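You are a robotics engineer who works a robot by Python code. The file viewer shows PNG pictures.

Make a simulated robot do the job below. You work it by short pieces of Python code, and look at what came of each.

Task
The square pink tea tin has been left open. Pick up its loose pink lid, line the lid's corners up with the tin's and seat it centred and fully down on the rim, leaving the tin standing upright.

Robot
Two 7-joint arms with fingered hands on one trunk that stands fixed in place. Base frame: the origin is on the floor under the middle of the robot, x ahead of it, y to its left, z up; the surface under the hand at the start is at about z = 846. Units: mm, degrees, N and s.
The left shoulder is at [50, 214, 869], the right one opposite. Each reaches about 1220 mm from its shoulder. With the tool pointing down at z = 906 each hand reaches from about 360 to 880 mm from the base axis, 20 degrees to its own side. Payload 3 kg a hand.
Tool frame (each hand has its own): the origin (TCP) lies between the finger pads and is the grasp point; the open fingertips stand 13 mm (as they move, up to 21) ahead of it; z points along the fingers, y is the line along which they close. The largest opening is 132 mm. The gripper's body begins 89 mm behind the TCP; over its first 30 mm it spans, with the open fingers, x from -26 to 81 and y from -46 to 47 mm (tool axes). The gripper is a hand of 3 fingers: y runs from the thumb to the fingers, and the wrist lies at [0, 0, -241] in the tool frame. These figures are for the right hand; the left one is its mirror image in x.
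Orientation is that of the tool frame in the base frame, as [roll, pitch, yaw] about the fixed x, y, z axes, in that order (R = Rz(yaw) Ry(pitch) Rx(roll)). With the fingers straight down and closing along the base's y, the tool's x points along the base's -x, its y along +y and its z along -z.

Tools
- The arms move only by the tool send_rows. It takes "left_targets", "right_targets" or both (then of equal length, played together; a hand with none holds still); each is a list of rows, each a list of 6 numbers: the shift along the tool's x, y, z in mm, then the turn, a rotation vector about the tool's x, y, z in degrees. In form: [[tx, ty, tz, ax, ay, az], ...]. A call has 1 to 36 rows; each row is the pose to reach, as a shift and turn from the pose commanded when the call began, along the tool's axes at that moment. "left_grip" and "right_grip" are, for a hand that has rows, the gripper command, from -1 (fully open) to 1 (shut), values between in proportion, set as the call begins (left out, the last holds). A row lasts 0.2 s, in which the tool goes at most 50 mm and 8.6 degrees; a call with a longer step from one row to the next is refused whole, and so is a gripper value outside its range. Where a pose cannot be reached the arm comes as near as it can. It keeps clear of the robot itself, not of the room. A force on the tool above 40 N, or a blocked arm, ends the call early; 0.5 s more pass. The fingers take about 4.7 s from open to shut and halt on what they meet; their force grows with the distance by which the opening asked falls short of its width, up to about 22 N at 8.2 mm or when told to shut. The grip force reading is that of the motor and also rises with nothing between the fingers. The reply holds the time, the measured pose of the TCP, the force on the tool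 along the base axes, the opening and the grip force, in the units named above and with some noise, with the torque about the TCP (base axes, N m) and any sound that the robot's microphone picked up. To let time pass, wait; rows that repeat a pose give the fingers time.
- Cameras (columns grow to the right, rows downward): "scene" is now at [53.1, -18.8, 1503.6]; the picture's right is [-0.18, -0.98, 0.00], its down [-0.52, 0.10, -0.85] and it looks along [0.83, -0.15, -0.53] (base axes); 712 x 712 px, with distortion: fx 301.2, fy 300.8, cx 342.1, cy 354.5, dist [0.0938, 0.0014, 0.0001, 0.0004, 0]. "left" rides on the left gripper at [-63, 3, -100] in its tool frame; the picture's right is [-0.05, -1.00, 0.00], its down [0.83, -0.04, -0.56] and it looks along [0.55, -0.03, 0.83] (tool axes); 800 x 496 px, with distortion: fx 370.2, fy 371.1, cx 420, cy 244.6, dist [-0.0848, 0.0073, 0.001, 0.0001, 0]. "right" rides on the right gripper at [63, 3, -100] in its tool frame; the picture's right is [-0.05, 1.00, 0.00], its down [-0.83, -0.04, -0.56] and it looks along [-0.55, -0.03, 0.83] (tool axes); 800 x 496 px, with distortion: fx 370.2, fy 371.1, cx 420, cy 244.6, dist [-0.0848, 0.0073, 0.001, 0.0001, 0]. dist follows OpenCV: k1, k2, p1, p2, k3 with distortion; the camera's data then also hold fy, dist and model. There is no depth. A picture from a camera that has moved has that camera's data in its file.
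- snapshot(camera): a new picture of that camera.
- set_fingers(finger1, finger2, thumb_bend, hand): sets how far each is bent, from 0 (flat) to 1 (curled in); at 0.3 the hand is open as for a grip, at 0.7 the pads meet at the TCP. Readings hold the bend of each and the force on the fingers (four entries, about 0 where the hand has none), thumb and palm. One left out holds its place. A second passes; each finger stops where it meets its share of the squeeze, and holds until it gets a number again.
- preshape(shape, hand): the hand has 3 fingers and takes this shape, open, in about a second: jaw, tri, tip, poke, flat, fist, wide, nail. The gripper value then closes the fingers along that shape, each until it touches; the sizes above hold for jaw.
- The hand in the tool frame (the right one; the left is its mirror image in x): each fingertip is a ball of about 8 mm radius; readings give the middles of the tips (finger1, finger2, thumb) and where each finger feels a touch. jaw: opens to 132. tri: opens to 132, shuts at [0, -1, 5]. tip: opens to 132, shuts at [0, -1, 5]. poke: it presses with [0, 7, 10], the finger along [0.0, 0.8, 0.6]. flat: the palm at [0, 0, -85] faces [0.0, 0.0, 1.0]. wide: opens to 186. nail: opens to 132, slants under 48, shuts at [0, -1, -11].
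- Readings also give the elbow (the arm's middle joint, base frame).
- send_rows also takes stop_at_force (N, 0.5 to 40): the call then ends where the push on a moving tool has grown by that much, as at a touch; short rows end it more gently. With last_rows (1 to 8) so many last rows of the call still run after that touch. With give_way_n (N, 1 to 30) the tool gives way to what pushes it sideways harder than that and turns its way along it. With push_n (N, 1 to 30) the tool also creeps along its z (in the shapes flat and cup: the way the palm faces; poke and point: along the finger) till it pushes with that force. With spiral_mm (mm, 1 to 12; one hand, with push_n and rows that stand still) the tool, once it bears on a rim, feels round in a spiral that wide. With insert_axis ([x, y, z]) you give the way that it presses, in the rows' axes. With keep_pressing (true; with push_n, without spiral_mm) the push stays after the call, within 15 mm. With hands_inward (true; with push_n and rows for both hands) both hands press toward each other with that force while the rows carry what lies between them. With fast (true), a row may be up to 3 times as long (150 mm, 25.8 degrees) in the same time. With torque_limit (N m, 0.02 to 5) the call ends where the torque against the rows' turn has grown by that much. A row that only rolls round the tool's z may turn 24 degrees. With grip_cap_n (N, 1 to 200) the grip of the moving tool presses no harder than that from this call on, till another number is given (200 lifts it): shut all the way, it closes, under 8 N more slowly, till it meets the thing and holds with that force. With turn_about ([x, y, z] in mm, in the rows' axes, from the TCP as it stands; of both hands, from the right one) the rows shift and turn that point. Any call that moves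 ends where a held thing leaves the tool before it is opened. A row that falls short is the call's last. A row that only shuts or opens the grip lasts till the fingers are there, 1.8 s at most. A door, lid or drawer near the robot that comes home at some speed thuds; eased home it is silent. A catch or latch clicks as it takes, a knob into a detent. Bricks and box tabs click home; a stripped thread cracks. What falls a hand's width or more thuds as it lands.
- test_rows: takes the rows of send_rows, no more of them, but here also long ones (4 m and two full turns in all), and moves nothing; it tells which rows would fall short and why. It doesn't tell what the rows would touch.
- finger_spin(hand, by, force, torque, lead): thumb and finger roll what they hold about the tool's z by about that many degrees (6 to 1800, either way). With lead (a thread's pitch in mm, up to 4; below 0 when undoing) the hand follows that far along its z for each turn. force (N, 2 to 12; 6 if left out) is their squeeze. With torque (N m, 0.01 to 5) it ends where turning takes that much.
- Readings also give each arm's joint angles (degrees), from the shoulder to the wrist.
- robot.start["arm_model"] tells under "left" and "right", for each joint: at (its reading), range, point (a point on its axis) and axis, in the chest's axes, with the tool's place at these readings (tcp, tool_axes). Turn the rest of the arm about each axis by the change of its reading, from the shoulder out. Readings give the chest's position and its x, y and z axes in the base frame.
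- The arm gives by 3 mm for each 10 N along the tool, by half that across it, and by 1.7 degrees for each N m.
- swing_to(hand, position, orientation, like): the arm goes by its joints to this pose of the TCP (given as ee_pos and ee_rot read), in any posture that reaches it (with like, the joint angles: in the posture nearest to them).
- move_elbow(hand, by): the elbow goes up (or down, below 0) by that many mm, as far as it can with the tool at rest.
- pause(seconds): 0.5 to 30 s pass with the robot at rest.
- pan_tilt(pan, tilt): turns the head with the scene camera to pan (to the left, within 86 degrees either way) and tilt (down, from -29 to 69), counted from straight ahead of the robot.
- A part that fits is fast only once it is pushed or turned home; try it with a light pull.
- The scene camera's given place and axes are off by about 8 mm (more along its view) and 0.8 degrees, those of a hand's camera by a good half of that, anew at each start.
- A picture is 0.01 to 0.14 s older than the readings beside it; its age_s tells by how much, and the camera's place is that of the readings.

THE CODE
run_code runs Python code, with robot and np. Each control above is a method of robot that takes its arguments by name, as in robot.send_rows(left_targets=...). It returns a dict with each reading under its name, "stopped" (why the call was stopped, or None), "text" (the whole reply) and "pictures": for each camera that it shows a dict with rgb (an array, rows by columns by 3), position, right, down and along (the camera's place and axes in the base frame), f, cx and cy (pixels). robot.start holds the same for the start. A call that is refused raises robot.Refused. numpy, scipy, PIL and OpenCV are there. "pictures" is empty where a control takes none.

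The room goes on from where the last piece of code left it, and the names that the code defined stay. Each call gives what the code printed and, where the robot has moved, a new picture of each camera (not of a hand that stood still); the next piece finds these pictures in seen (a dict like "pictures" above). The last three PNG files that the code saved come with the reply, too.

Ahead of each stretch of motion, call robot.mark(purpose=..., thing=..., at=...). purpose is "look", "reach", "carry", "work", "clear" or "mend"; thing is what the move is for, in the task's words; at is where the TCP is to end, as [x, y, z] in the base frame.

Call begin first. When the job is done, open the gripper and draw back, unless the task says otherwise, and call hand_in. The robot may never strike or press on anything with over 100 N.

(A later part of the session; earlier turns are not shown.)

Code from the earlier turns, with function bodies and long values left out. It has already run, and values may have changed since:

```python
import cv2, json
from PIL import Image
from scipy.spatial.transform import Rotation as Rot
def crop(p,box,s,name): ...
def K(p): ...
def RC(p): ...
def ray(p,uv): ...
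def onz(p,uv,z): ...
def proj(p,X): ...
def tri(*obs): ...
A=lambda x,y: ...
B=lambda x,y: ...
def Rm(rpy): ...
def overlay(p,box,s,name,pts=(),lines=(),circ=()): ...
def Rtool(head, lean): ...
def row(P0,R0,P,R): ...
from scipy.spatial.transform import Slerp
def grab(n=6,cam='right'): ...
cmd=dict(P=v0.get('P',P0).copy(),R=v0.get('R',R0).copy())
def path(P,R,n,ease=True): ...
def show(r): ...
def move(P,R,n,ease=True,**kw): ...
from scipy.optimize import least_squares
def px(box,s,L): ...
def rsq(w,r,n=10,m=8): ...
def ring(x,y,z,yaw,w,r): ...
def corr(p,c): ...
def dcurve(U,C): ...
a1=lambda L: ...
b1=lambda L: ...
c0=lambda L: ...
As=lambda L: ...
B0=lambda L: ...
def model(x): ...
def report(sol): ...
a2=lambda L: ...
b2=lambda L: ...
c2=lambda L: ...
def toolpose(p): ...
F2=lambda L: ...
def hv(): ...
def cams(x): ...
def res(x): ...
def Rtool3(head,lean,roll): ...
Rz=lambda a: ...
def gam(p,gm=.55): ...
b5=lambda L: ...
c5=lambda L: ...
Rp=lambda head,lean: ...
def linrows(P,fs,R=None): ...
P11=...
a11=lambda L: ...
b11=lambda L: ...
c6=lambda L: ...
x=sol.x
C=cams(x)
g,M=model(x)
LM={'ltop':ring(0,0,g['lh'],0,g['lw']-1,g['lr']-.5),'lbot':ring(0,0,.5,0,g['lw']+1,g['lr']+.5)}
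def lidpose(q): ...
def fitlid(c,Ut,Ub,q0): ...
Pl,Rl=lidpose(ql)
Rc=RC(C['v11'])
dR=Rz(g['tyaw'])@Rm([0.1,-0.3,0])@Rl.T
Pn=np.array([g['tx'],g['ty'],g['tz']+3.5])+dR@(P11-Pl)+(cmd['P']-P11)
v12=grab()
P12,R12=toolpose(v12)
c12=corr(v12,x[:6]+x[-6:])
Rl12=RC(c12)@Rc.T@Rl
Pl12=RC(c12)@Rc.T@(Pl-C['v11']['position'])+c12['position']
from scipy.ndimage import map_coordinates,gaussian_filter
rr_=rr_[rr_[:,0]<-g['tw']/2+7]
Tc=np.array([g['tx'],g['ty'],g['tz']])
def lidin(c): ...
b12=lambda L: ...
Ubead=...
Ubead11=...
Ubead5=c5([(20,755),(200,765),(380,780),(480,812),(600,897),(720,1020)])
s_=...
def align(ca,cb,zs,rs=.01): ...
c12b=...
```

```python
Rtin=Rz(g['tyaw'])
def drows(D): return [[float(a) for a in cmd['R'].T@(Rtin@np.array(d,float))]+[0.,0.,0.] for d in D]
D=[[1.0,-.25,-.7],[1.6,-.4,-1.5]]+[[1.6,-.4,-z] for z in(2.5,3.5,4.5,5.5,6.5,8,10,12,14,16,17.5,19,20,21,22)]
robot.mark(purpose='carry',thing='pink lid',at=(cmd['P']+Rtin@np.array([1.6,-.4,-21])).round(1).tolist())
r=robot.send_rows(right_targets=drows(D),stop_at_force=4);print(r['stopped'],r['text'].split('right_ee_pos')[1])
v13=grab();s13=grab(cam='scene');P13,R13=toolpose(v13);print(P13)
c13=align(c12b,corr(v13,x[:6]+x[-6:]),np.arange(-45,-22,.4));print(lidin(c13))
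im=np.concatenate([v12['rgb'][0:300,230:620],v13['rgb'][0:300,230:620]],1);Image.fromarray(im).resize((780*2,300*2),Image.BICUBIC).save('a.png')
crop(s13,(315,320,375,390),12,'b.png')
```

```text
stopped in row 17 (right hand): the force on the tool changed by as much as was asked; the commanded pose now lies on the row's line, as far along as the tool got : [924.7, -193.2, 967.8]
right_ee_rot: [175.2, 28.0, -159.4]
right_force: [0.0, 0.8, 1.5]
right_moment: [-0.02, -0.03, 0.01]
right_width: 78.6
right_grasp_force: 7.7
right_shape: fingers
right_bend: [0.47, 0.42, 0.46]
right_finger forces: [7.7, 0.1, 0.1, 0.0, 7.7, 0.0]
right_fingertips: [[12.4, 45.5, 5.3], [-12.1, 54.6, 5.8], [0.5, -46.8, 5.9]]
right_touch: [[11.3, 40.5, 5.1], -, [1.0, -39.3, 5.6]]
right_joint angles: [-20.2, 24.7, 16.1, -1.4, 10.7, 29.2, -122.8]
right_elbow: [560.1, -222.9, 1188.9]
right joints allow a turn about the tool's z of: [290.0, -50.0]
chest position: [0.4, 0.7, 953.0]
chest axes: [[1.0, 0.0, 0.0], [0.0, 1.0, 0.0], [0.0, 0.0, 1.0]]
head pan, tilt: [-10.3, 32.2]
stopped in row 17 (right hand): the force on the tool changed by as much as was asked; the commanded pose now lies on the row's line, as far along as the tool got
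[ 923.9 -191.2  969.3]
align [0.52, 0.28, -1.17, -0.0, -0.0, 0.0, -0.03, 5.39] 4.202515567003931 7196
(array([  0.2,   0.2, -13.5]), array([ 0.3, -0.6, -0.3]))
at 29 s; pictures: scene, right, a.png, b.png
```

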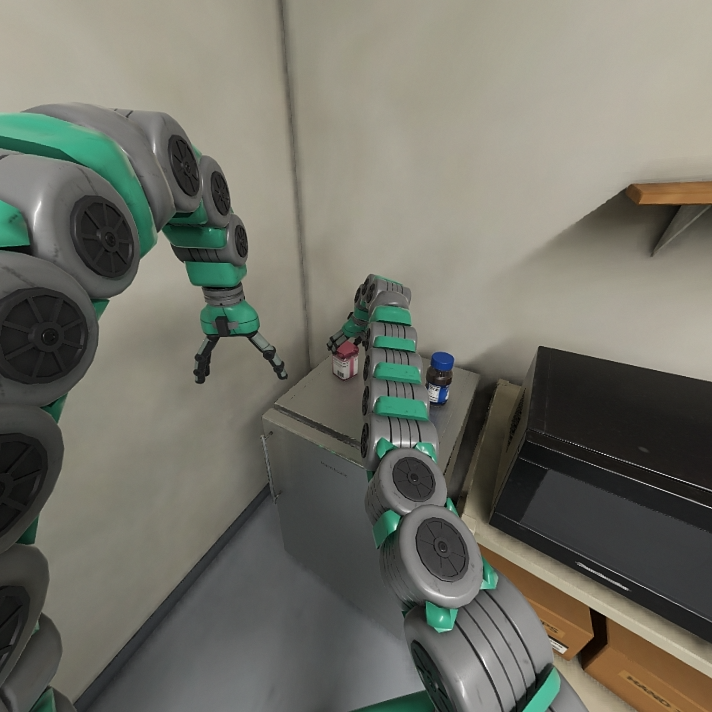

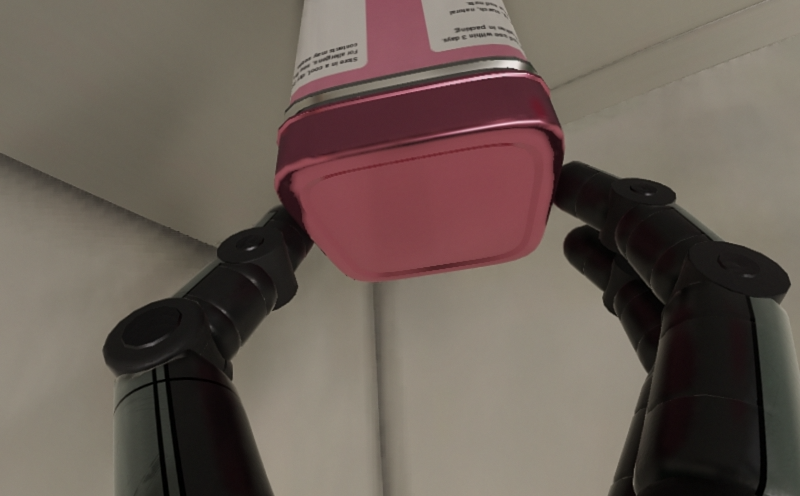

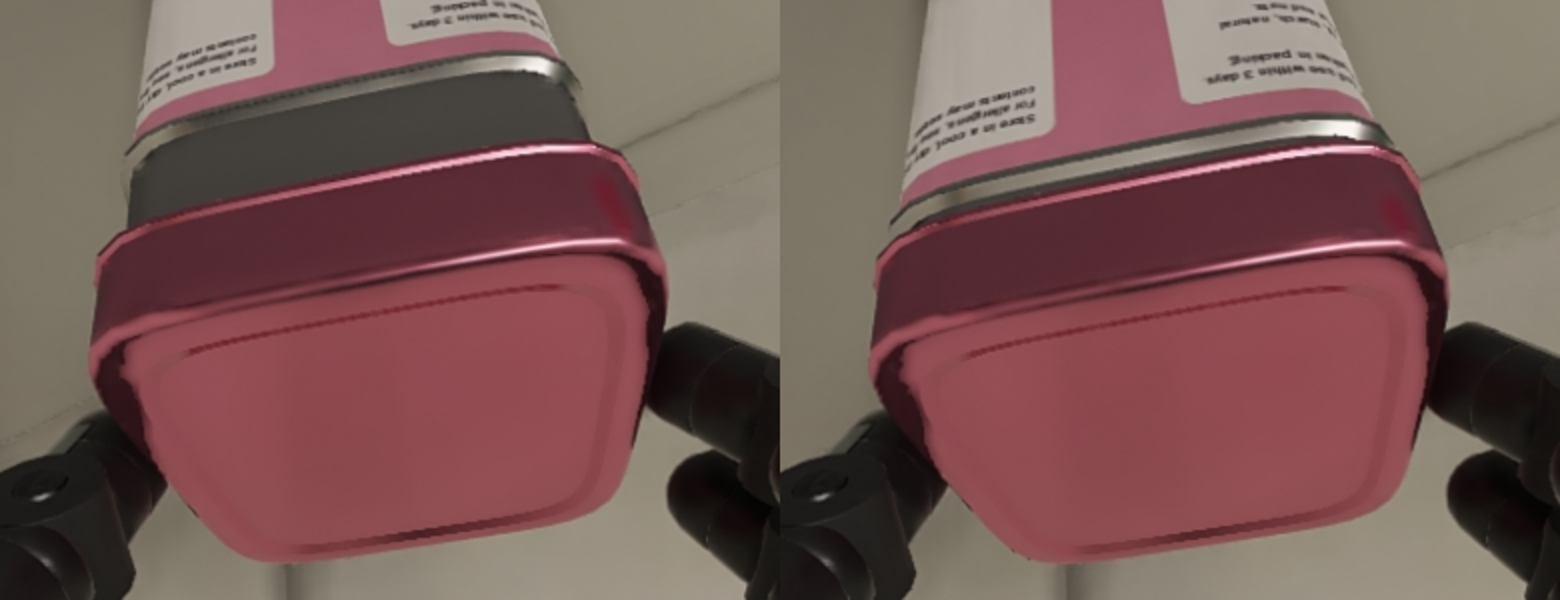

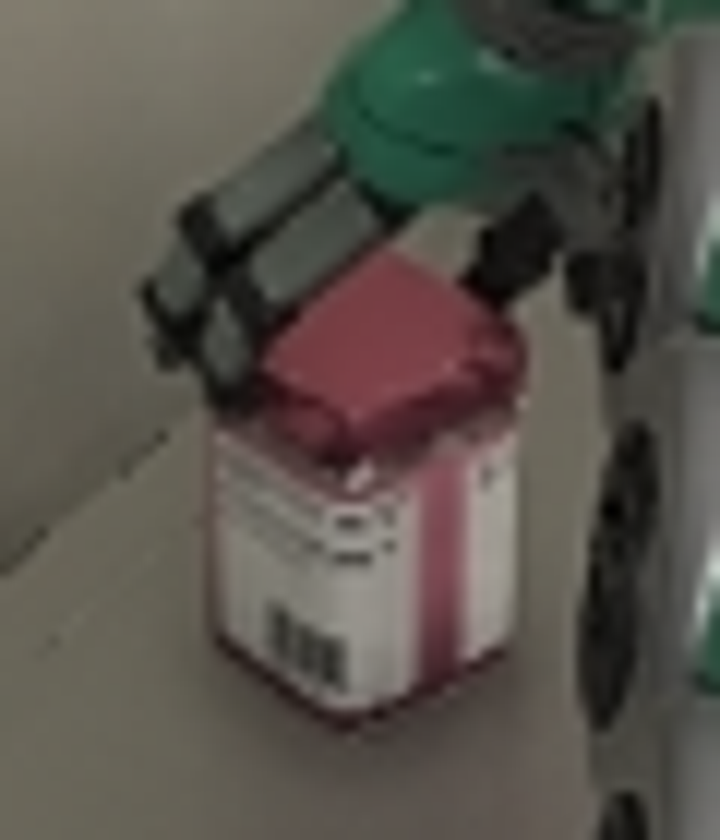

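```python
def profile(c,xoff,zs,ys=np.arange(-12,12,.5)):
    o=[]
    for z in zs:
        X=np.array([[xoff,y,z] for y in ys])@Rtin.T+Tc;u=proj(c,X)
        o.append([map_coordinates(c['rgbf'][...,k],u[:,::-1].T,order=1).mean() for k in range(3)])
    return np.array(o)
zs=np.arange(-24,2,.5)
pr=[profile(c,-g['tw']/2,zs) for c in(C['v6'],C['v5'],c12b,c13)]
for i,z in enumerate(zs):print(z,*[p[i].round().astype(int) for p in pr])
crop(gam(v13,.8),(270,30,570,190),5,'b.png')
```

```text
-24.0 [184 118 131] [124  75  85] [156  95 106] [156  93 105]
-23.5 [182 118 131] [123  75  85] [155  96 106] [156  94 105]
-23.0 [177 119 130] [116  73  81] [150  97 105] [154  96 105]
-22.5 [153 105 113] [96 60 66] [129  90  94] [139  94 100]
-22.0 [106  73  76] [69 44 46] [97 75 74] [97 73 73]
-21.5 [75 56 54] [59 43 43] [79 69 65] [72 63 59]
-21.0 [83 72 66] [52 43 40] [69 64 59] [73 68 61]
-20.5 [109 102  91] [54 49 43] [75 71 64] [109 103  93]
-20.0 [120 113 101] [68 63 56] [90 86 78] [145 138 126]
-19.5 [129 122 108] [75 70 61] [99 94 86] [147 140 127]
-19.0 [139 132 118] [70 65 57] [103  98  89] [147 140 128]
-18.5 [143 136 121] [69 65 56] [106 101  92] [150 143 130]
-18.0 [139 132 117] [57 54 47] [110 105  96] [152 146 134]
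-17.5 [129 122 107] [40 37 32] [97 93 85] [118 113 104]
-17.0 [123 116 102] [35 33 29] [71 67 61] [72 68 62]
-16.5 [123 116 102] [36 34 30] [66 63 58] [69 62 58]
-16.0 [124 117 103] [36 34 30] [67 64 60] [76 56 57]
-15.5 [125 118 104] [37 35 32] [68 65 60] [81 44 50]
-15.0 [127 120 105] [37 35 31] [68 65 61] [94 42 52]
-14.5 [128 121 106] [38 36 32] [68 65 61] [159  93 107]
-14.0 [129 122 107] [38 36 32] [68 65 61] [196 125 140]
-13.5 [130 123 108] [39 37 33] [68 65 61] [170 105 119]
-13.0 [131 123 108] [38 36 33] [68 66 61] [98 45 56]
-12.5 [131 124 109] [39 37 33] [69 66 61] [88 41 50]
-12.0 [132 125 110] [40 38 34] [69 66 61] [88 43 51]
-11.5 [132 125 110] [39 37 34] [69 66 62] [88 43 51]
-11.0 [132 125 110] [40 38 34] [69 66 62] [88 43 51]
-10.5 [132 125 110] [39 37 34] [69 66 62] [88 43 51]
-10.0 [131 124 110] [40 38 34] [69 66 62] [88 43 51]
-9.5 [130 123 109] [39 37 33] [69 66 62] [88 43 51]
-9.0 [129 122 108] [39 37 34] [69 66 62] [87 42 51]
-8.5 [128 121 107] [38 36 32] [69 66 61] [87 42 51]
-8.0 [127 119 105] [38 36 33] [69 66 61] [87 42 51]
-7.5 [125 118 104] [36 35 31] [68 65 61] [87 42 51]
-7.0 [124 117 103] [37 35 32] [68 65 61] [87 42 51]
-6.5 [122 115 102] [35 33 30] [68 65 61] [87 42 51]
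-6.0 [121 113 100] [35 34 30] [68 65 61] [87 42 51]
-5.5 [119 112  99] [33 32 29] [68 65 61] [87 42 51]
-5.0 [117 110  97] [34 32 29] [68 65 60] [87 42 51]
-4.5 [115 108  96] [32 31 27] [67 65 60] [88 42 51]
-4.0 [114 107  94] [32 31 28] [67 64 60] [87 42 51]
-3.5 [112 105  93] [30 29 26] [67 64 60] [88 42 51]
-3.0 [110 103  91] [30 29 26] [67 64 60] [88 42 51]
-2.5 [108 102  90] [30 29 26] [67 64 60] [88 42 51]
-2.0 [106 100  88] [28 27 24] [67 63 59] [88 43 51]
-1.5 [104  98  87] [28 27 24] [69 63 59] [88 43 51]
-1.0 [102  96  85] [27 25 22] [74 58 58] [88 43 51]
-0.5 [101  95  84] [33 31 28] [79 47 52] [88 43 51]
0.0 [104  98  88] [37 35 32] [87 40 49] [89 43 52]
0.5 [106 100  90] [20 18 16] [134  72  84] [90 44 52]
1.0 [105  98  88] [14 12 10] [185 114 129] [90 44 52]
1.5 [102  96  86] [14 12 11] [188 119 134] [86 41 48]
at 29 s; pictures: b.png
```

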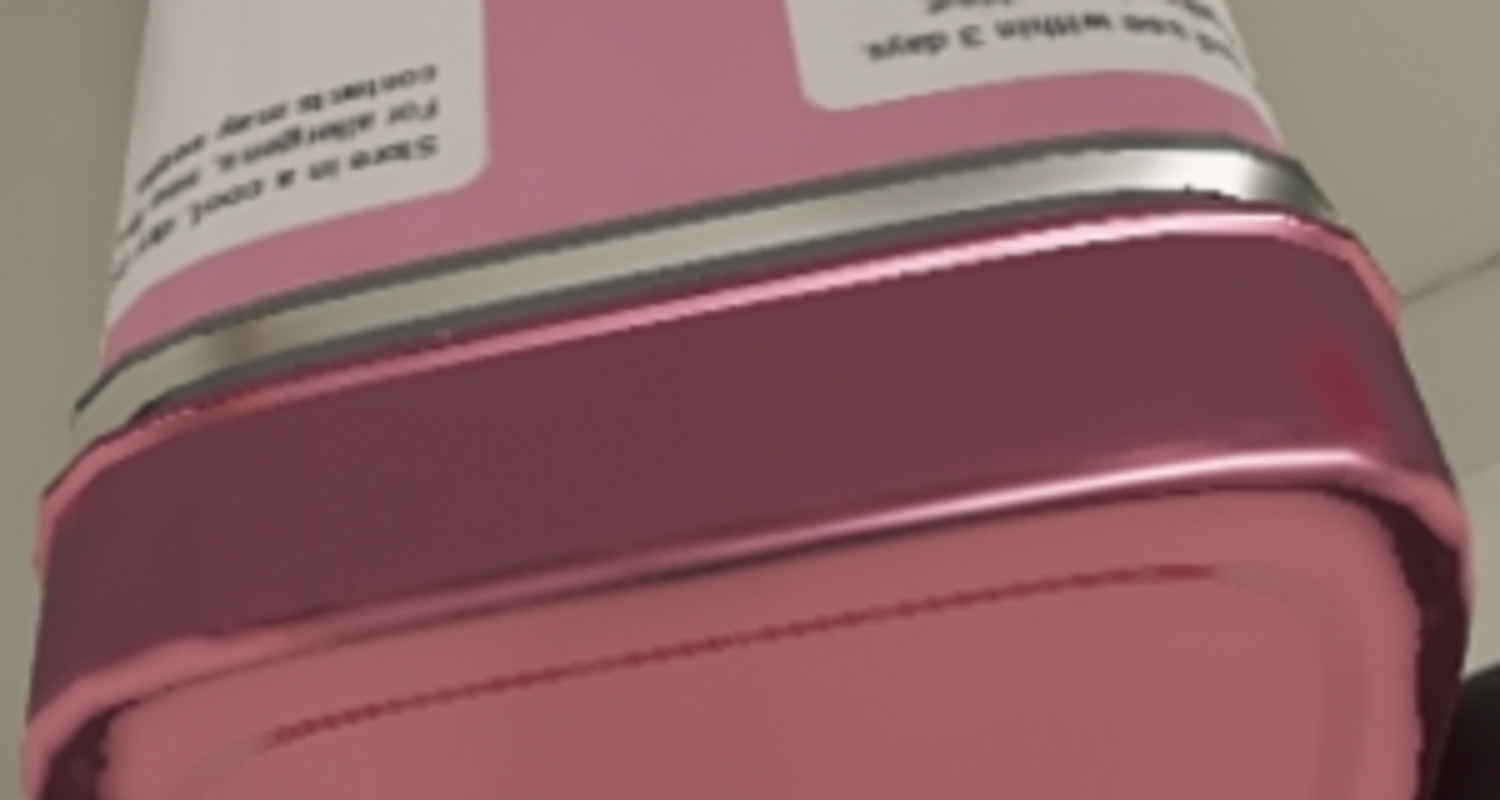

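```python
cmd['P']=np.array([924.0,-191.5,968.5])
robot.mark(purpose='work',thing='pink lid',at=[924,-191.5,965])
r=robot.send_rows(right_targets=drows([[0,0,-z] for z in(1,2,3,4,5,5.8,6.6,7.3,8)]),stop_at_force=12,grip_cap_n=22);print(r['stopped'],r['text'].split('right_ee_pos')[1])
v14=grab();s14=grab(cam='scene');P14,R14=toolpose(v14);print(P14)
c14=align(c13,corr(v14,x[:6]+x[-6:]),np.arange(-55,-23,.4));print(lidin(c14))
zs=np.arange(-24,-11,.5);pr=[profile(c,-g['tw']/2,zs) for c in(c13,c14)]
for i,z in enumerate(zs):print(z,*[p[i].round().astype(int) for p in pr])
im=np.concatenate([v13['rgb'][0:300,230:620],v14['rgb'][0:300,230:620]],1);Image.fromarray(im).resize((780*2,300*2),Image.BICUBIC).save('a.png')
```

```text
None : [923.7, -192.8, 965.6]
right_ee_rot: [175.3, 28.3, -159.5]
right_force: [-0.1, -1.5, 8.8]
right_moment: [-0.05, 0.02, -0.01]
right_width: 78.4
right_grasp_force: 8.9
right_shape: fingers
right_bend: [0.47, 0.42, 0.46]
right_finger forces: [7.5, 0.0, 0.0, 0.0, 8.8, 0.0]
right_fingertips: [[12.4, 45.5, 5.3], [-12.1, 54.6, 5.8], [0.5, -46.8, 5.9]]
right_touch: [[11.6, 40.8, 5.0], -, [0.6, -40.3, 5.9]]
right_joint angles: [-20.6, 24.6, 16.3, -1.0, 10.4, 28.8, -123.1]
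right_elbow: [558.3, -219.4, 1191.5]
right joints allow a turn about the tool's z of: [290.0, -50.0]
chest position: [0.3, 0.7, 953.0]
chest axes: [[1.0, -0.0001, 0.0001], [0.0001, 1.0, 0.0], [-0.0001, 0.0, 1.0]]
head pan, tilt: [-10.3, 32.2]
[ 922.2 -190.6  966. ]
align [-0.28, 1.16, 0.24, -0.0, -0.01, 0.02, -0.04, 0.75] 2.2420930008627495 11078
(array([  0.6,   0.4, -16.7]), array([ 0.2, -0.7, -0.3]))
-24.0 [156  93 105] [161  97 108]
-23.5 [156  94 105] [161  97 108]
-23.0 [154  96 105] [159  99 109]
-22.5 [139  94 100] [143  97 103]
-22.0 [97 73 73] [102  77  77]
-21.5 [72 63 59] [75 66 62]
-21.0 [73 68 61] [73 68 62]
-20.5 [109 103  93] [105  99  90]
-20.0 [145 138 126] [142 136 123]
-19.5 [147 140 127] [148 140 127]
-19.0 [147 140 128] [149 141 128]
-18.5 [150 143 130] [151 143 131]
-18.0 [152 146 134] [155 148 136]
-17.5 [118 113 104] [123 118 108]
-17.0 [72 68 62] [73 69 62]
-16.5 [69 62 58] [71 65 61]
-16.0 [76 56 57] [77 60 60]
-15.5 [81 44 50] [82 46 51]
-15.0 [94 42 52] [92 41 50]
-14.5 [159  93 107] [154  88 101]
-14.0 [196 125 140] [197 123 139]
-13.5 [170 105 119] [178 110 124]
-13.0 [98 45 56] [100  45  56]
-12.5 [88 41 50] [90 42 51]
-12.0 [88 43 51] [90 44 53]
-11.5 [88 43 51] [90 44 53]
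at 32 s; pictures: scene, right, a.png
```

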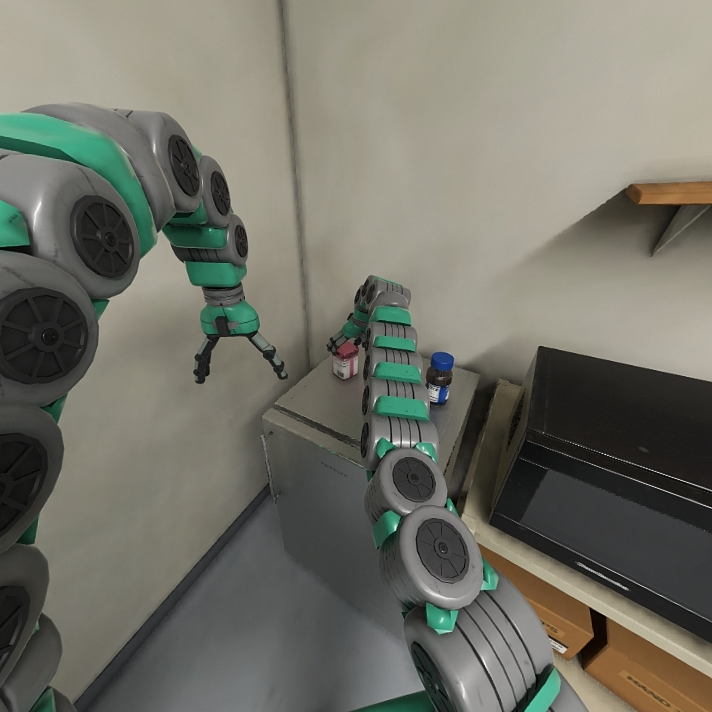

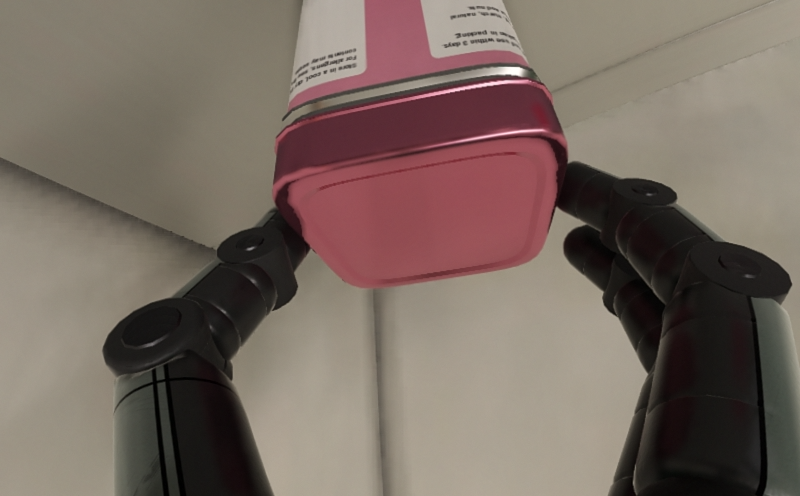

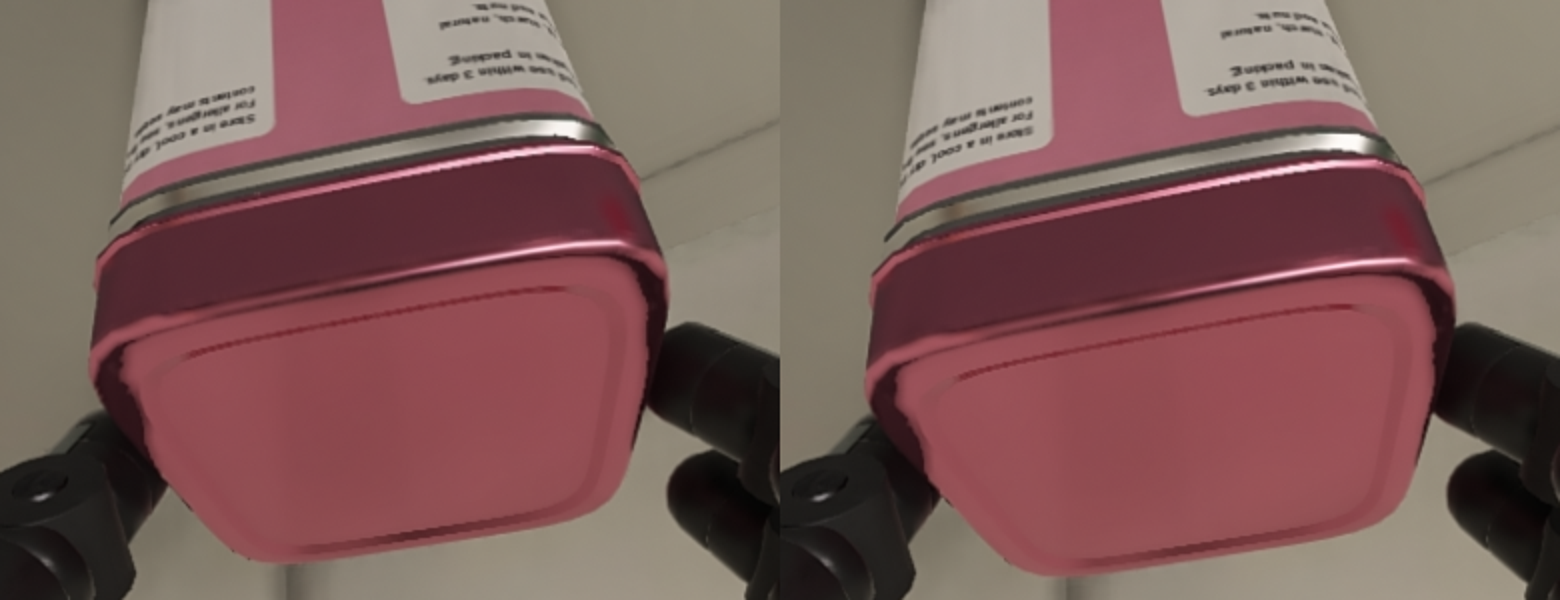

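```python
cmd['P']=cmd['P']+[0,0,-8]
f1p=np.array([12,27,5.0]);thp=np.array([0,-27.5,4.2]);d=f1p-thp;d/=np.linalg.norm(d);midp=(f1p+thp)/2
Rgrasp=cmd['R'].copy()
dw=Rgrasp@d;hx=np.cross(dw,[0,0,1]);hx/=np.linalg.norm(hx)
Rpress=Rot.from_rotvec(-hx*np.arcsin(dw[2])).as_matrix()@Rgrasp;print((Rpress@d)*100,np.degrees(np.arcsin(dw[2])))
ztop=g['tz']-13.5+18.2
Pab=np.array([g['tx']+.8,g['ty'],ztop+9+4])-Rpress@midp;print(Pab,cmd['P'])
Rhalf=Slerp([0,1],Rot.from_matrix([Rgrasp,Rpress]))(.3).as_matrix()
rows=linrows([cmd['P'][0],cmd['P'][1],Pab[2]+1],[.08,.16,.26,.5,.8,1],Rhalf)
t=robot.test_rows(right_targets=rows+[row(cmd['P'],cmd['R'],Pab,Rpress)])['text'];print(t)
if t.startswith('every'):
    robot.mark(purpose='work',thing='pink lid',at=(Pab-[0,0,5]).round(1).tolist())
    r=robot.send_rows(right_targets=rows,right_grip=-0.36);show(r);cmd['P']=np.array([cmd['P'][0],cmd['P'][1],Pab[2]+1]);cmd['R']=Rhalf
    v15=grab();P15,R15=toolpose(v15);print(P15,cmd['P'],[Rtin.T@(P15+R15@np.array(t)-Tc) for t in r['right_fingertips']])
```

```text
[-55.3  83.3   0. ] -2.465301628699344
[ 923.4 -191.1  989.1] [ 924.  -191.5  960.5]
every row is in reach
right fingertips at the last pose, as now bent (base frame): [[897.0, -153.0, 984.0], [914.0, -137.0, 996.0], [943.0, -234.0, 978.0]]
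stopped None t 33.1
  ee_pos [923.5, -192.1, 989.7]
  ee_rot [174.6, 27.7, -159.4]
  force [-0.2, 0.4, -0.2]
  moment [0.01, 0.01, 0.0]
  width 89.2
  grasp_force 0.0
  finger forces [0.1, 0.0, 0.0, 0.1, 0.0, 0.0]
  fingertips [[11.8, 52.2, 4.8], [-11.6, 52.2, 5.3], [0.2, -53.1, 4.3]]
  joint angles [-16.3, 25.4, 13.8, -3.1, 12.8, 31.2, -120.5]
[ 922.2 -191.1  989.4] [ 924.  -191.5  990.1] [array([ 0.4, 52.8, 19.5]), array([21.2, 49.6, 29.9]), array([ -1.2, -53.1,  16.6])]
at 33 s; pictures: scene, right
```

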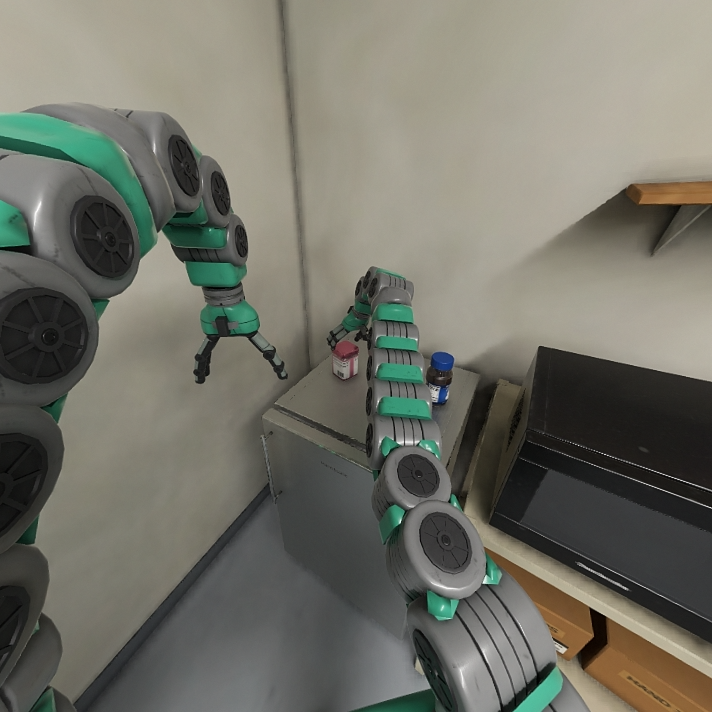

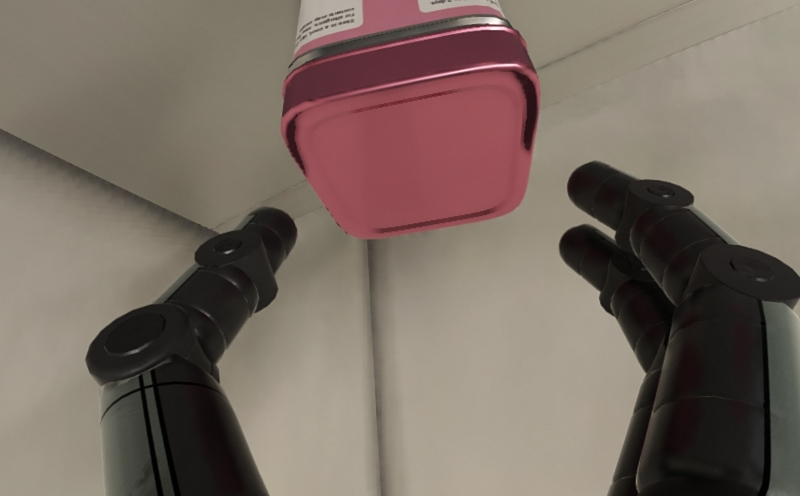

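```python
Pab=Pab+Rtin@np.array([.8,0,0])
rows=linrows(Pab+[0,0,.5],[.03,.1,.22,.38,.55,.72,.87,1],Rpress)
for z in (.5,2,3.5,5,6.5,8,9.5,11,12.3,13.6,14.9,16,17,18,19,20):
    rows.append([float(a) for a in row(cmd['P'],cmd['R'],Pab-[0,0,z],Rpress)])
r=robot.send_rows(right_targets=rows,right_grip=0.42,stop_at_force=30);print(r['stopped'],r['text'].split('right_ee_pos')[1])
cmd['R']=Rpress;cmd['P']=Pab-[0,0,20]
v16=grab();s16=grab(cam='scene');P16,R16=toolpose(v16);print(P16,[Rtin.T@(P16+R16@np.array(t)-Tc) for t in r['right_fingertips']])
c16=align(c13,corr(v16,x[:6]+x[-6:]),np.arange(-55,-23,.4))
pr=[profile(c,-g['tw']/2,zs) for c in(c13,c16)]
for i,z in enumerate(zs):print(z,*[p[i].round().astype(int) for p in pr])
im=np.concatenate([v15['rgb'][0:300,230:620],v16['rgb'][0:300,230:620]],1);Image.fromarray(im).resize((780*2,300*2),Image.BICUBIC).save('a.png')
```

```text
stopped in row 24 (right hand): the force on the tool changed by as much as was asked; the commanded pose now lies on the row's line, as far along as the tool got : [922.6, -191.6, 984.4]
right_ee_rot: [173.6, 27.6, -159.8]
right_force: [0.6, -0.9, 5.8]
right_moment: [-0.18, -0.05, 0.04]
right_width: 37.2
right_grasp_force: 0.1
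right_shape: jaw
right_bend: [0.59, 0.59, 0.58]
right_finger forces: [0.0, 0.0, 0.1, 0.1, 4.6, 0.0]
right_fingertips: [[12.1, 26.3, 6.0], [-11.6, 26.9, 5.1], [-0.2, -29.8, 5.2]]
right_touch: [-, -, [5.0, -33.1, 15.1]]
right_joint angles: [-15.1, 25.4, 13.3, -2.9, 13.8, 31.2, -120.3]
right_elbow: [568.0, -234.0, 1190.9]
right joints allow a turn about the tool's z of: [290.0, -60.0]
chest position: [0.3, 0.7, 953.0]
chest axes: [[1.0, 0.0, 0.0001], [0.0, 1.0, 0.0], [-0.0001, 0.0, 1.0]]
head pan, tilt: [-10.3, 32.2]
heard: snap
stopped in row 24 (right hand): the force on the tool changed by as much as was asked; the commanded pose now lies on the row's line, as far along as the tool got
[ 922.6 -191.   984.4] [array([-1.6, 27.2, 11.7]), array([18.7, 24.3, 23.5]), array([  2.5, -30.1,  12.4])]
align [0.28, 0.82, 0.68, -0.03, 0.01, 0.0, -0.01, 5.3] 13.99859324168601 7882
-24.0 [156  93 105] [149  96 104]
-23.5 [156  94 105] [129  90  94]
-23.0 [154  96 105] [96 73 72]
-22.5 [139  94 100] [78 69 64]
-22.0 [97 73 73] [67 62 57]
-21.5 [72 63 59] [62 58 53]
-21.0 [73 68 61] [70 67 61]
-20.5 [109 103  93] [75 71 66]
-20.0 [145 138 126] [78 74 68]
-19.5 [147 140 127] [82 75 70]
-19.0 [147 140 128] [88 73 71]
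-18.5 [150 143 130] [85 57 59]
-18.0 [152 146 134] [86 43 49]
-17.5 [118 113 104] [116  59  69]
-17.0 [72 68 62] [162  93 106]
-16.5 [69 62 58] [174 104 118]
-16.0 [76 56 57] [141  78  91]
-15.5 [81 44 50] [96 44 54]
-15.0 [94 42 52] [89 42 51]
-14.5 [159  93 107] [89 44 52]
-14.0 [196 125 140] [89 44 52]
-13.5 [170 105 119] [89 44 52]
-13.0 [98 45 56] [89 44 52]
-12.5 [88 41 50] [89 44 52]
-12.0 [88 43 51] [89 44 52]
-11.5 [88 43 51] [89 44 52]
at 40 s; pictures: scene, right, a.png
```

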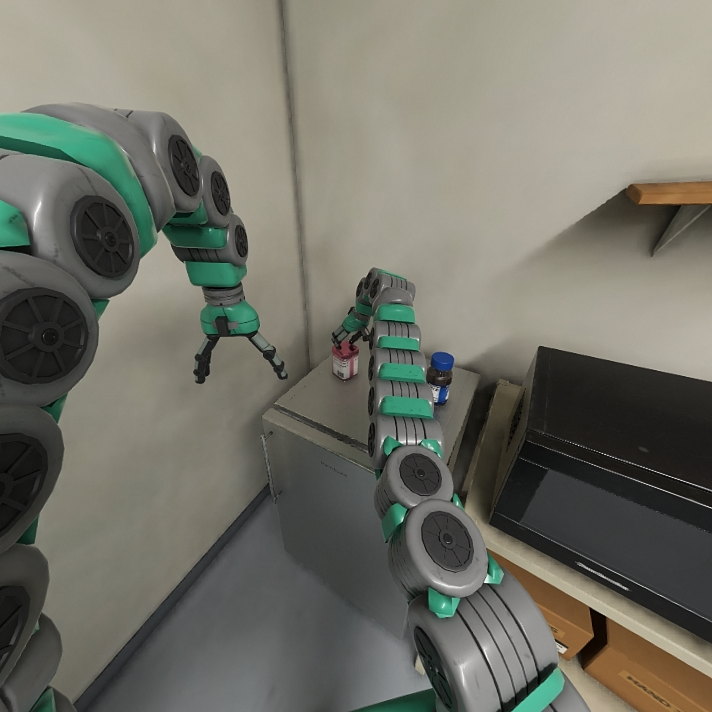

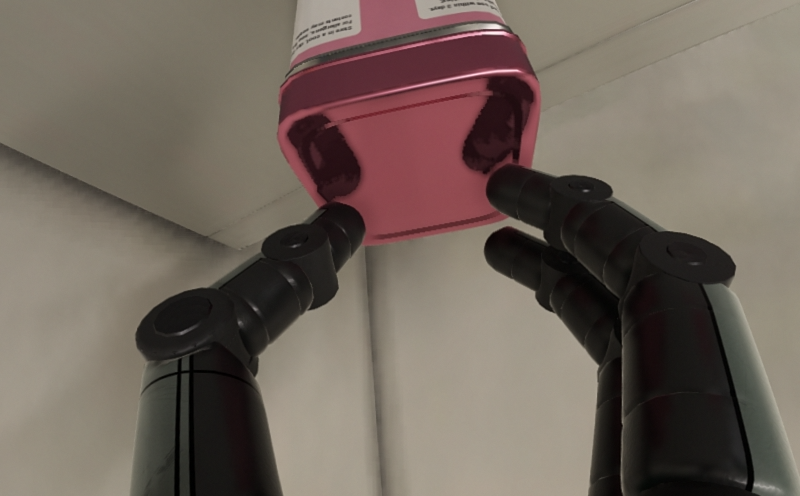

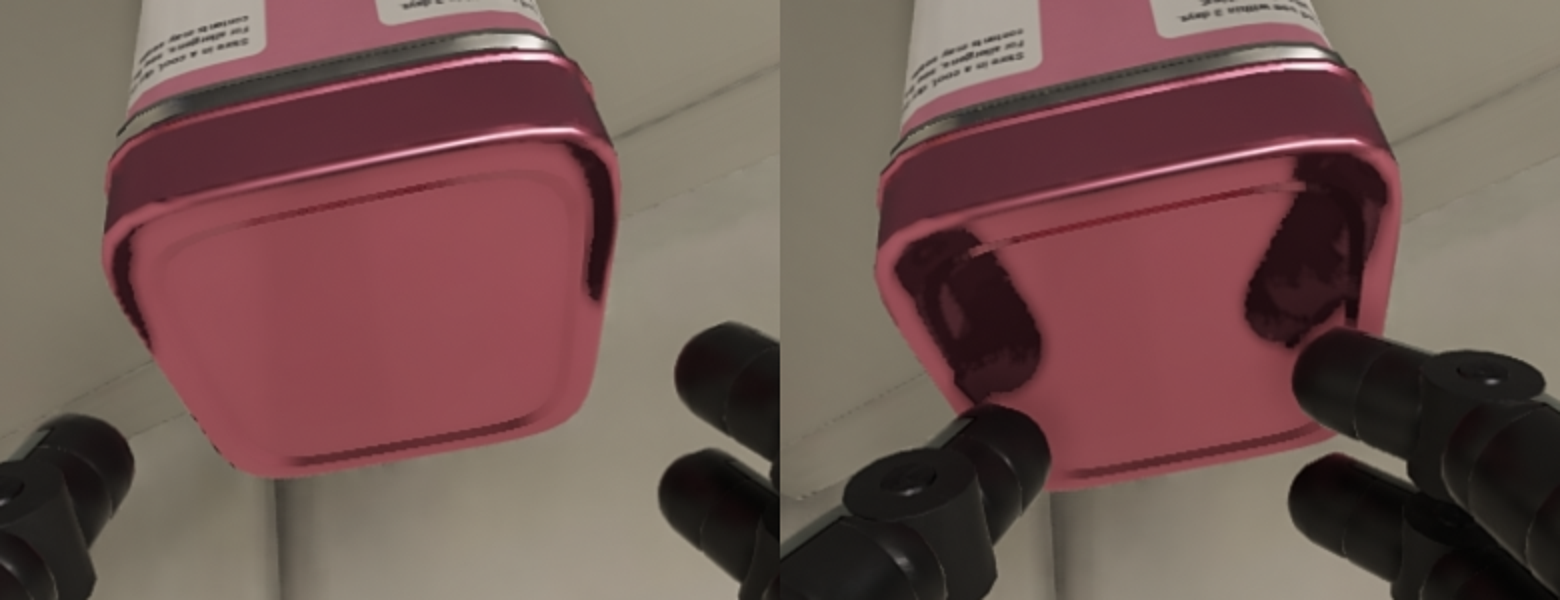

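```python
c15=align(c12b,corr(v15,x[:6]+x[-6:]),np.arange(-55,-23,.4));c16=align(c12b,corr(v16,x[:6]+x[-6:]),np.arange(-55,-23,.4))
def rect(c):
    ys=np.arange(42,-42,-.1);zz=np.arange(8,-40,-.1);Y,Z=np.meshgrid(ys,zz)
    X=np.c_[np.full(Y.size,-37.),Y.ravel(),Z.ravel()]@Rtin.T+Tc;u=proj(c,X).astype(np.float32).reshape(*Y.shape,2)
    return cv2.remap(c['rgb'],u[...,0],u[...,1],cv2.INTER_CUBIC)
Image.fromarray(np.concatenate([rect(c15),rect(c16)],1)).save('a.png')
# lid outline by redness, fitted in each view
def lidfit(c,q0,skip=lambda L:np.zeros(len(L),bool)):
    I=c['rgbf'];red=gaussian_filter((I[...,0]-I[...,1])/(I[...,0]+I[...,1]+1),.6);q=np.array(q0,float)
    for it in range(3):
        P,R=lidpose(q);Us=[]
        for key in('ltop','lbot'):
            L=LM[key][:-1];u=proj(c,L@R.T+P);tn=np.roll(u,-1,0)-np.roll(u,1,0);nn=np.c_[tn[:,1],-tn[:,0]];nn/=np.linalg.norm(nn,axis=1)[:,None]
            nn*=np.sign(((u-u.mean(0))*nn).sum(1))[:,None]
            k=((L[:,0]>-27)&~skip(L)) if key=='ltop' else L[:,0]<-28;U=[]
            for a,n_ in zip(u[k],nn[k]):
                s=np.arange(-4,4.01,.1);pv=map_coordinates(red,(a+s[:,None]*n_)[:,::-1].T,order=3);U.append(a+n_*s[np.argmin(np.gradient(pv))])
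            Us.append(np.array(U))
        s_=fitlid(c,*Us,q);q=s_.x
    print(Rtin.T@(q[:3]-Tc),q[3:5],round(q[5]-g['tyaw'],1),'rms',s_.fun.std().round(2))
sk=lambda L:(L[:,0]>-20)&(L[:,0]<36)
for c in(c13,c15,c16):lidfit(c,[g['tx'],g['ty'],g['tz']-14,0,0,g['tyaw']],sk)
crop(s16,(315,320,375,390),12,'b.png')
```

```text
align [0.34, 0.79, 0.76, -0.02, 0.01, 0.0, -0.03, 4.74] 6.865751912283628 6513
align [0.33, 0.85, 0.63, -0.03, 0.01, 0.0, -0.01, 5.99] 12.830446216902333 7846
[  0.5   0.1 -13.5] [ 0.4 -0.1] 0.1 rms 0.86
[  1.4   0.1 -15. ] [ 0.4 -0.4] 0.4 rms 1.0
[  1.   -0.2 -16.3] [-0.1  0.3] -0.5 rms 0.62
at 40 s; pictures: a.png, b.png
```

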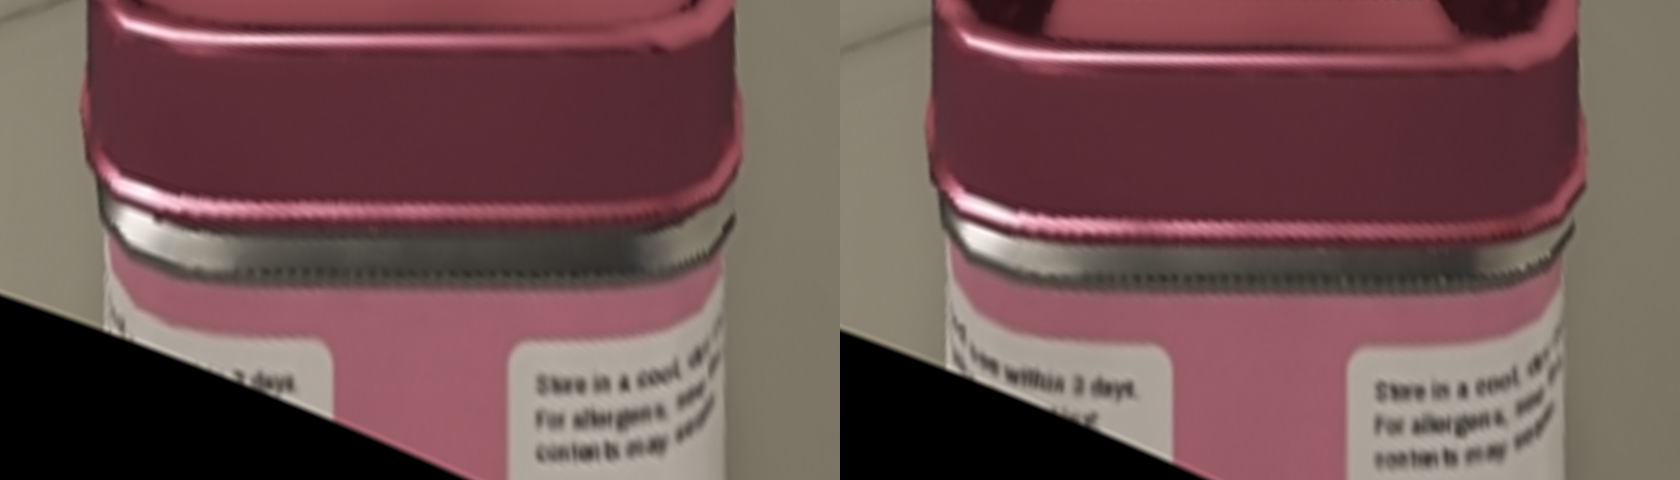

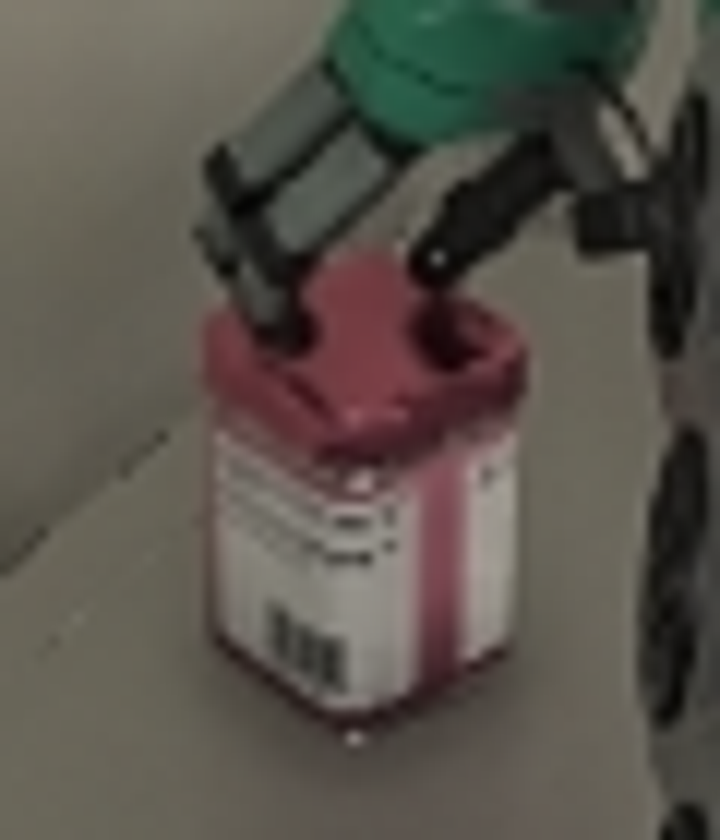

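```python
cmd['P']=np.array([Pab[0],Pab[1],982.8])
Pq=np.array([924,-191.5,967.0])
robot.mark(purpose='work',thing='pink lid',at=Pq.tolist())
r=move(cmd['P']+[0,0,8],Rpress,2)
Pup=cmd['P'].copy()
rows=linrows([Pq[0],Pq[1],Pup[2]-2],[.1,.22,.35,.48,.6,.72,.83,.93,1],Rgrasp)
for f in(.12,.35,.62,.86,1):rows.append([float(a) for a in row(cmd['P'],cmd['R'],[Pq[0],Pq[1],Pup[2]-2+(Pq[2]-Pup[2]+2)*f],Rgrasp)])
r=robot.send_rows(right_targets=rows,right_grip=-0.38,grip_cap_n=10,stop_at_force=3);show(r);cmd['P']=Pq.copy();cmd['R']=Rgrasp
v17=grab();P17,R17=toolpose(v17);print(P17,[Rtin.T@(P17+R17@np.array(t)-Tc) for t in r['right_fingertips']])
c17=align(c13,corr(v17,x[:6]+x[-6:]),np.arange(-55,-23,.4));lidfit(c17,[g['tx'],g['ty'],g['tz']-15,0,0,g['tyaw']],sk)
Image.fromarray(np.concatenate([rect(c13),rect(c17)],1)).save('a.png')
```

```text
stopped None t 40.5
  ee_pos [923.3, -192.3, 989.5]
  ee_rot [172.7, 27.4, -160.7]
  force [1.2, 0.1, -0.2]
  moment [-0.02, -0.04, -0.04]
  width 37.7
  grasp_force 0.1
  finger forces [0.0, 0.0, 0.1, 0.0, 0.0, 0.0]
  fingertips [[11.6, 27.3, 5.1], [-11.6, 26.9, 5.1], [0.0, -26.8, 3.7]]
  joint angles [-13.3, 25.7, 12.2, -3.4, 14.8, 31.8, -118.6]
stopped None t 43.8
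  ee_pos [923.5, -192.8, 968.6]
  ee_rot [175.4, 27.6, -159.4]
  force [1.0, 0.4, -0.7]
  moment [0.01, 0.02, 0.02]
  width 91.4
  grasp_force 0.0
  finger forces [0.1, 0.1, 0.0, 0.0, 0.1, 0.1]
  fingertips [[11.6, 52.4, 6.0], [-12.4, 52.0, 5.4], [0.2, -54.4, 4.5]]
  joint angles [-19.8, 25.0, 15.8, -1.7, 10.8, 29.6, -122.4]
[ 922.7 -192.3  968. ] [array([ 1.2, 51.6, -3.3]), array([21.9, 48. ,  8.3]), array([ -1.7, -55.8,  -4.5])]
align [1.15, 1.57, -0.13, -0.0, -0.01, 0.02, -0.03, -0.84] 2.5035719789104225 11078
[  0.6  -0.1 -14.8] [-0.   0.2] -0.4 rms 1.03
at 44 s; pictures: scene, right, a.png
```

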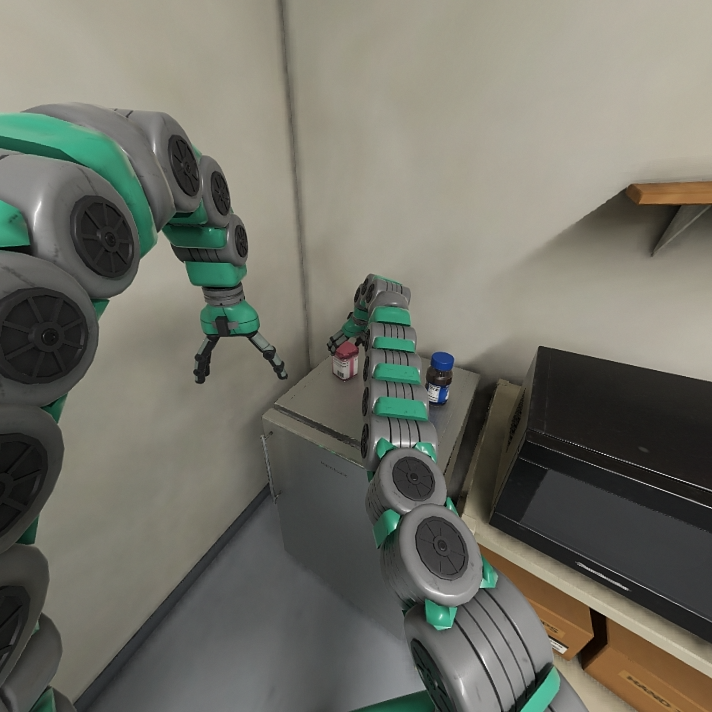

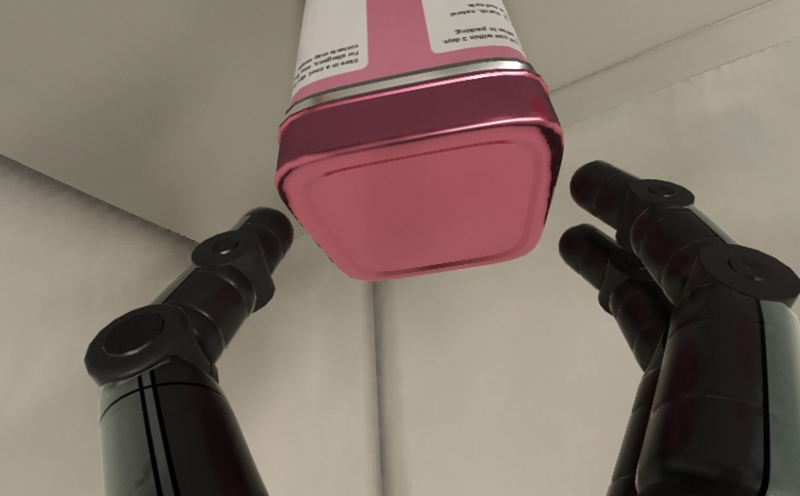

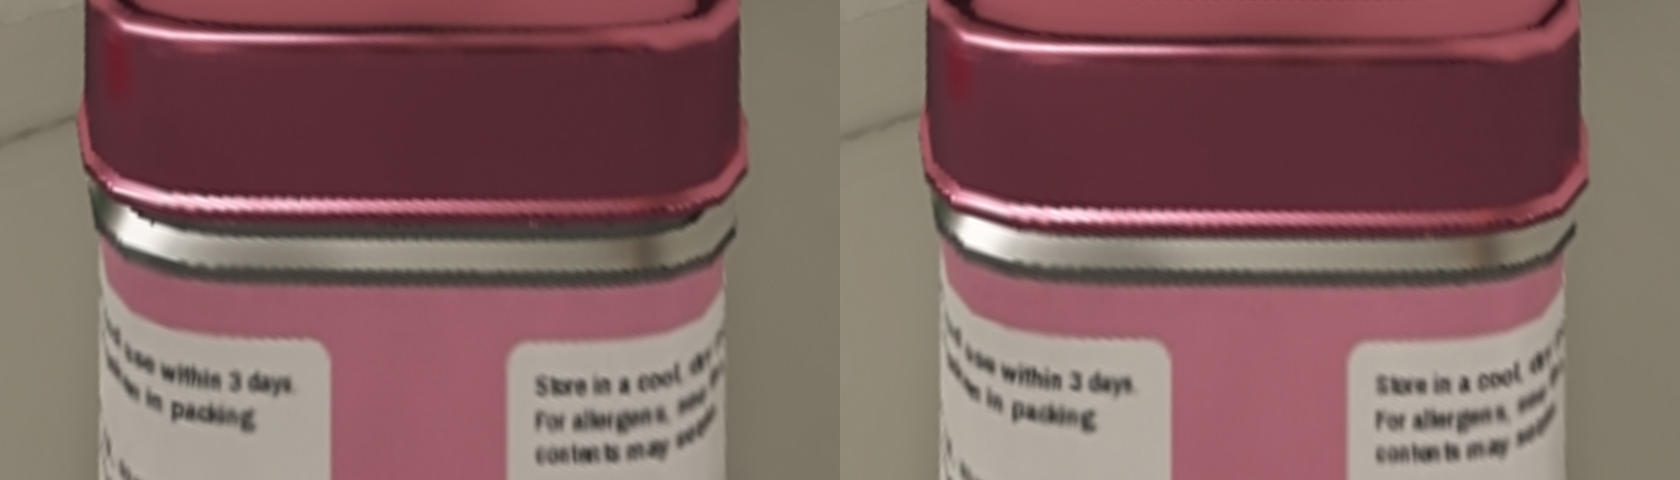

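```python
r=robot.set_fingers(finger1=0.53,thumb_bend=0.53,hand='right');show(r);print(r.get('right_mean force'))
v18=grab();s18=grab(cam='scene')
if min(r['right_finger forces'][0],r['right_finger forces'][4])>1.8:
    r=robot.send_rows(right_targets=drows([[0,0,z] for z in(1,2.5,4,5)]),stop_at_force=3.5);print(r['stopped'],r['text'].split('right_ee_pos')[1])
    v19=grab();s19=grab(cam='scene');print(toolpose(v18)[0],toolpose(v19)[0])
    im=np.concatenate([v18['rgb'][0:300,230:620],v19['rgb'][0:300,230:620]],1);Image.fromarray(im).resize((780*2,300*2),Image.BICUBIC).save('a.png')
    im=np.concatenate([s['rgb'][325:390,320:370] for s in(s18,s19)],1);Image.fromarray(im).resize((1200,780),Image.BICUBIC).save('b.png')
```

```text
stopped None t 45.0
  ee_pos [923.6, -193.0, 968.8]
  ee_rot [175.5, 27.6, -159.4]
  force [0.4, -1.2, 0.4]
  moment [-0.07, -0.06, 0.01]
  width 79.0
  grasp_force 6.8
  finger forces [6.1, 0.0, 0.1, 0.0, 7.1, 0.1]
  fingertips [[11.8, 49.3, 6.1], [-12.4, 52.0, 5.4], [0.0, -43.7, 5.7]]
  joint angles [-19.8, 25.0, 15.8, -1.7, 10.7, 29.6, -122.5]
[0.03, -0.59, 0.35]
None : [921.8, -192.3, 972.4]
right_ee_rot: [175.4, 27.6, -159.4]
right_force: [0.1, 1.1, -1.8]
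right_moment: [0.01, -0.01, -0.03]
right_width: 79.0
right_grasp_force: 5.7
right_shape: fingers
right_bend: [0.44, 0.42, 0.46]
right_finger forces: [6.3, 0.0, 0.0, 0.0, 6.3, 0.0]
right_fingertips: [[11.3, 50.2, 6.3], [-12.4, 52.0, 5.4], [-0.4, -42.8, 5.9]]
right_touch: [[10.5, 44.6, 6.3], -, [0.4, -36.1, 5.6]]
right_joint angles: [-19.3, 25.0, 15.5, -2.0, 11.0, 29.9, -122.1]
right_elbow: [562.4, -219.4, 1189.7]
right joints allow a turn about the tool's z of: [290.0, -60.0]
chest position: [0.4, 0.7, 953.0]
chest axes: [[1.0, 0.0, 0.0], [0.0, 1.0, 0.0], [0.0, 0.0, 1.0]]
head pan, tilt: [-10.3, 32.2]
[ 922.7 -192.3  968.1] [ 923.3 -192.6  972. ]
at 46 s; pictures: scene, right, a.png, b.png
```

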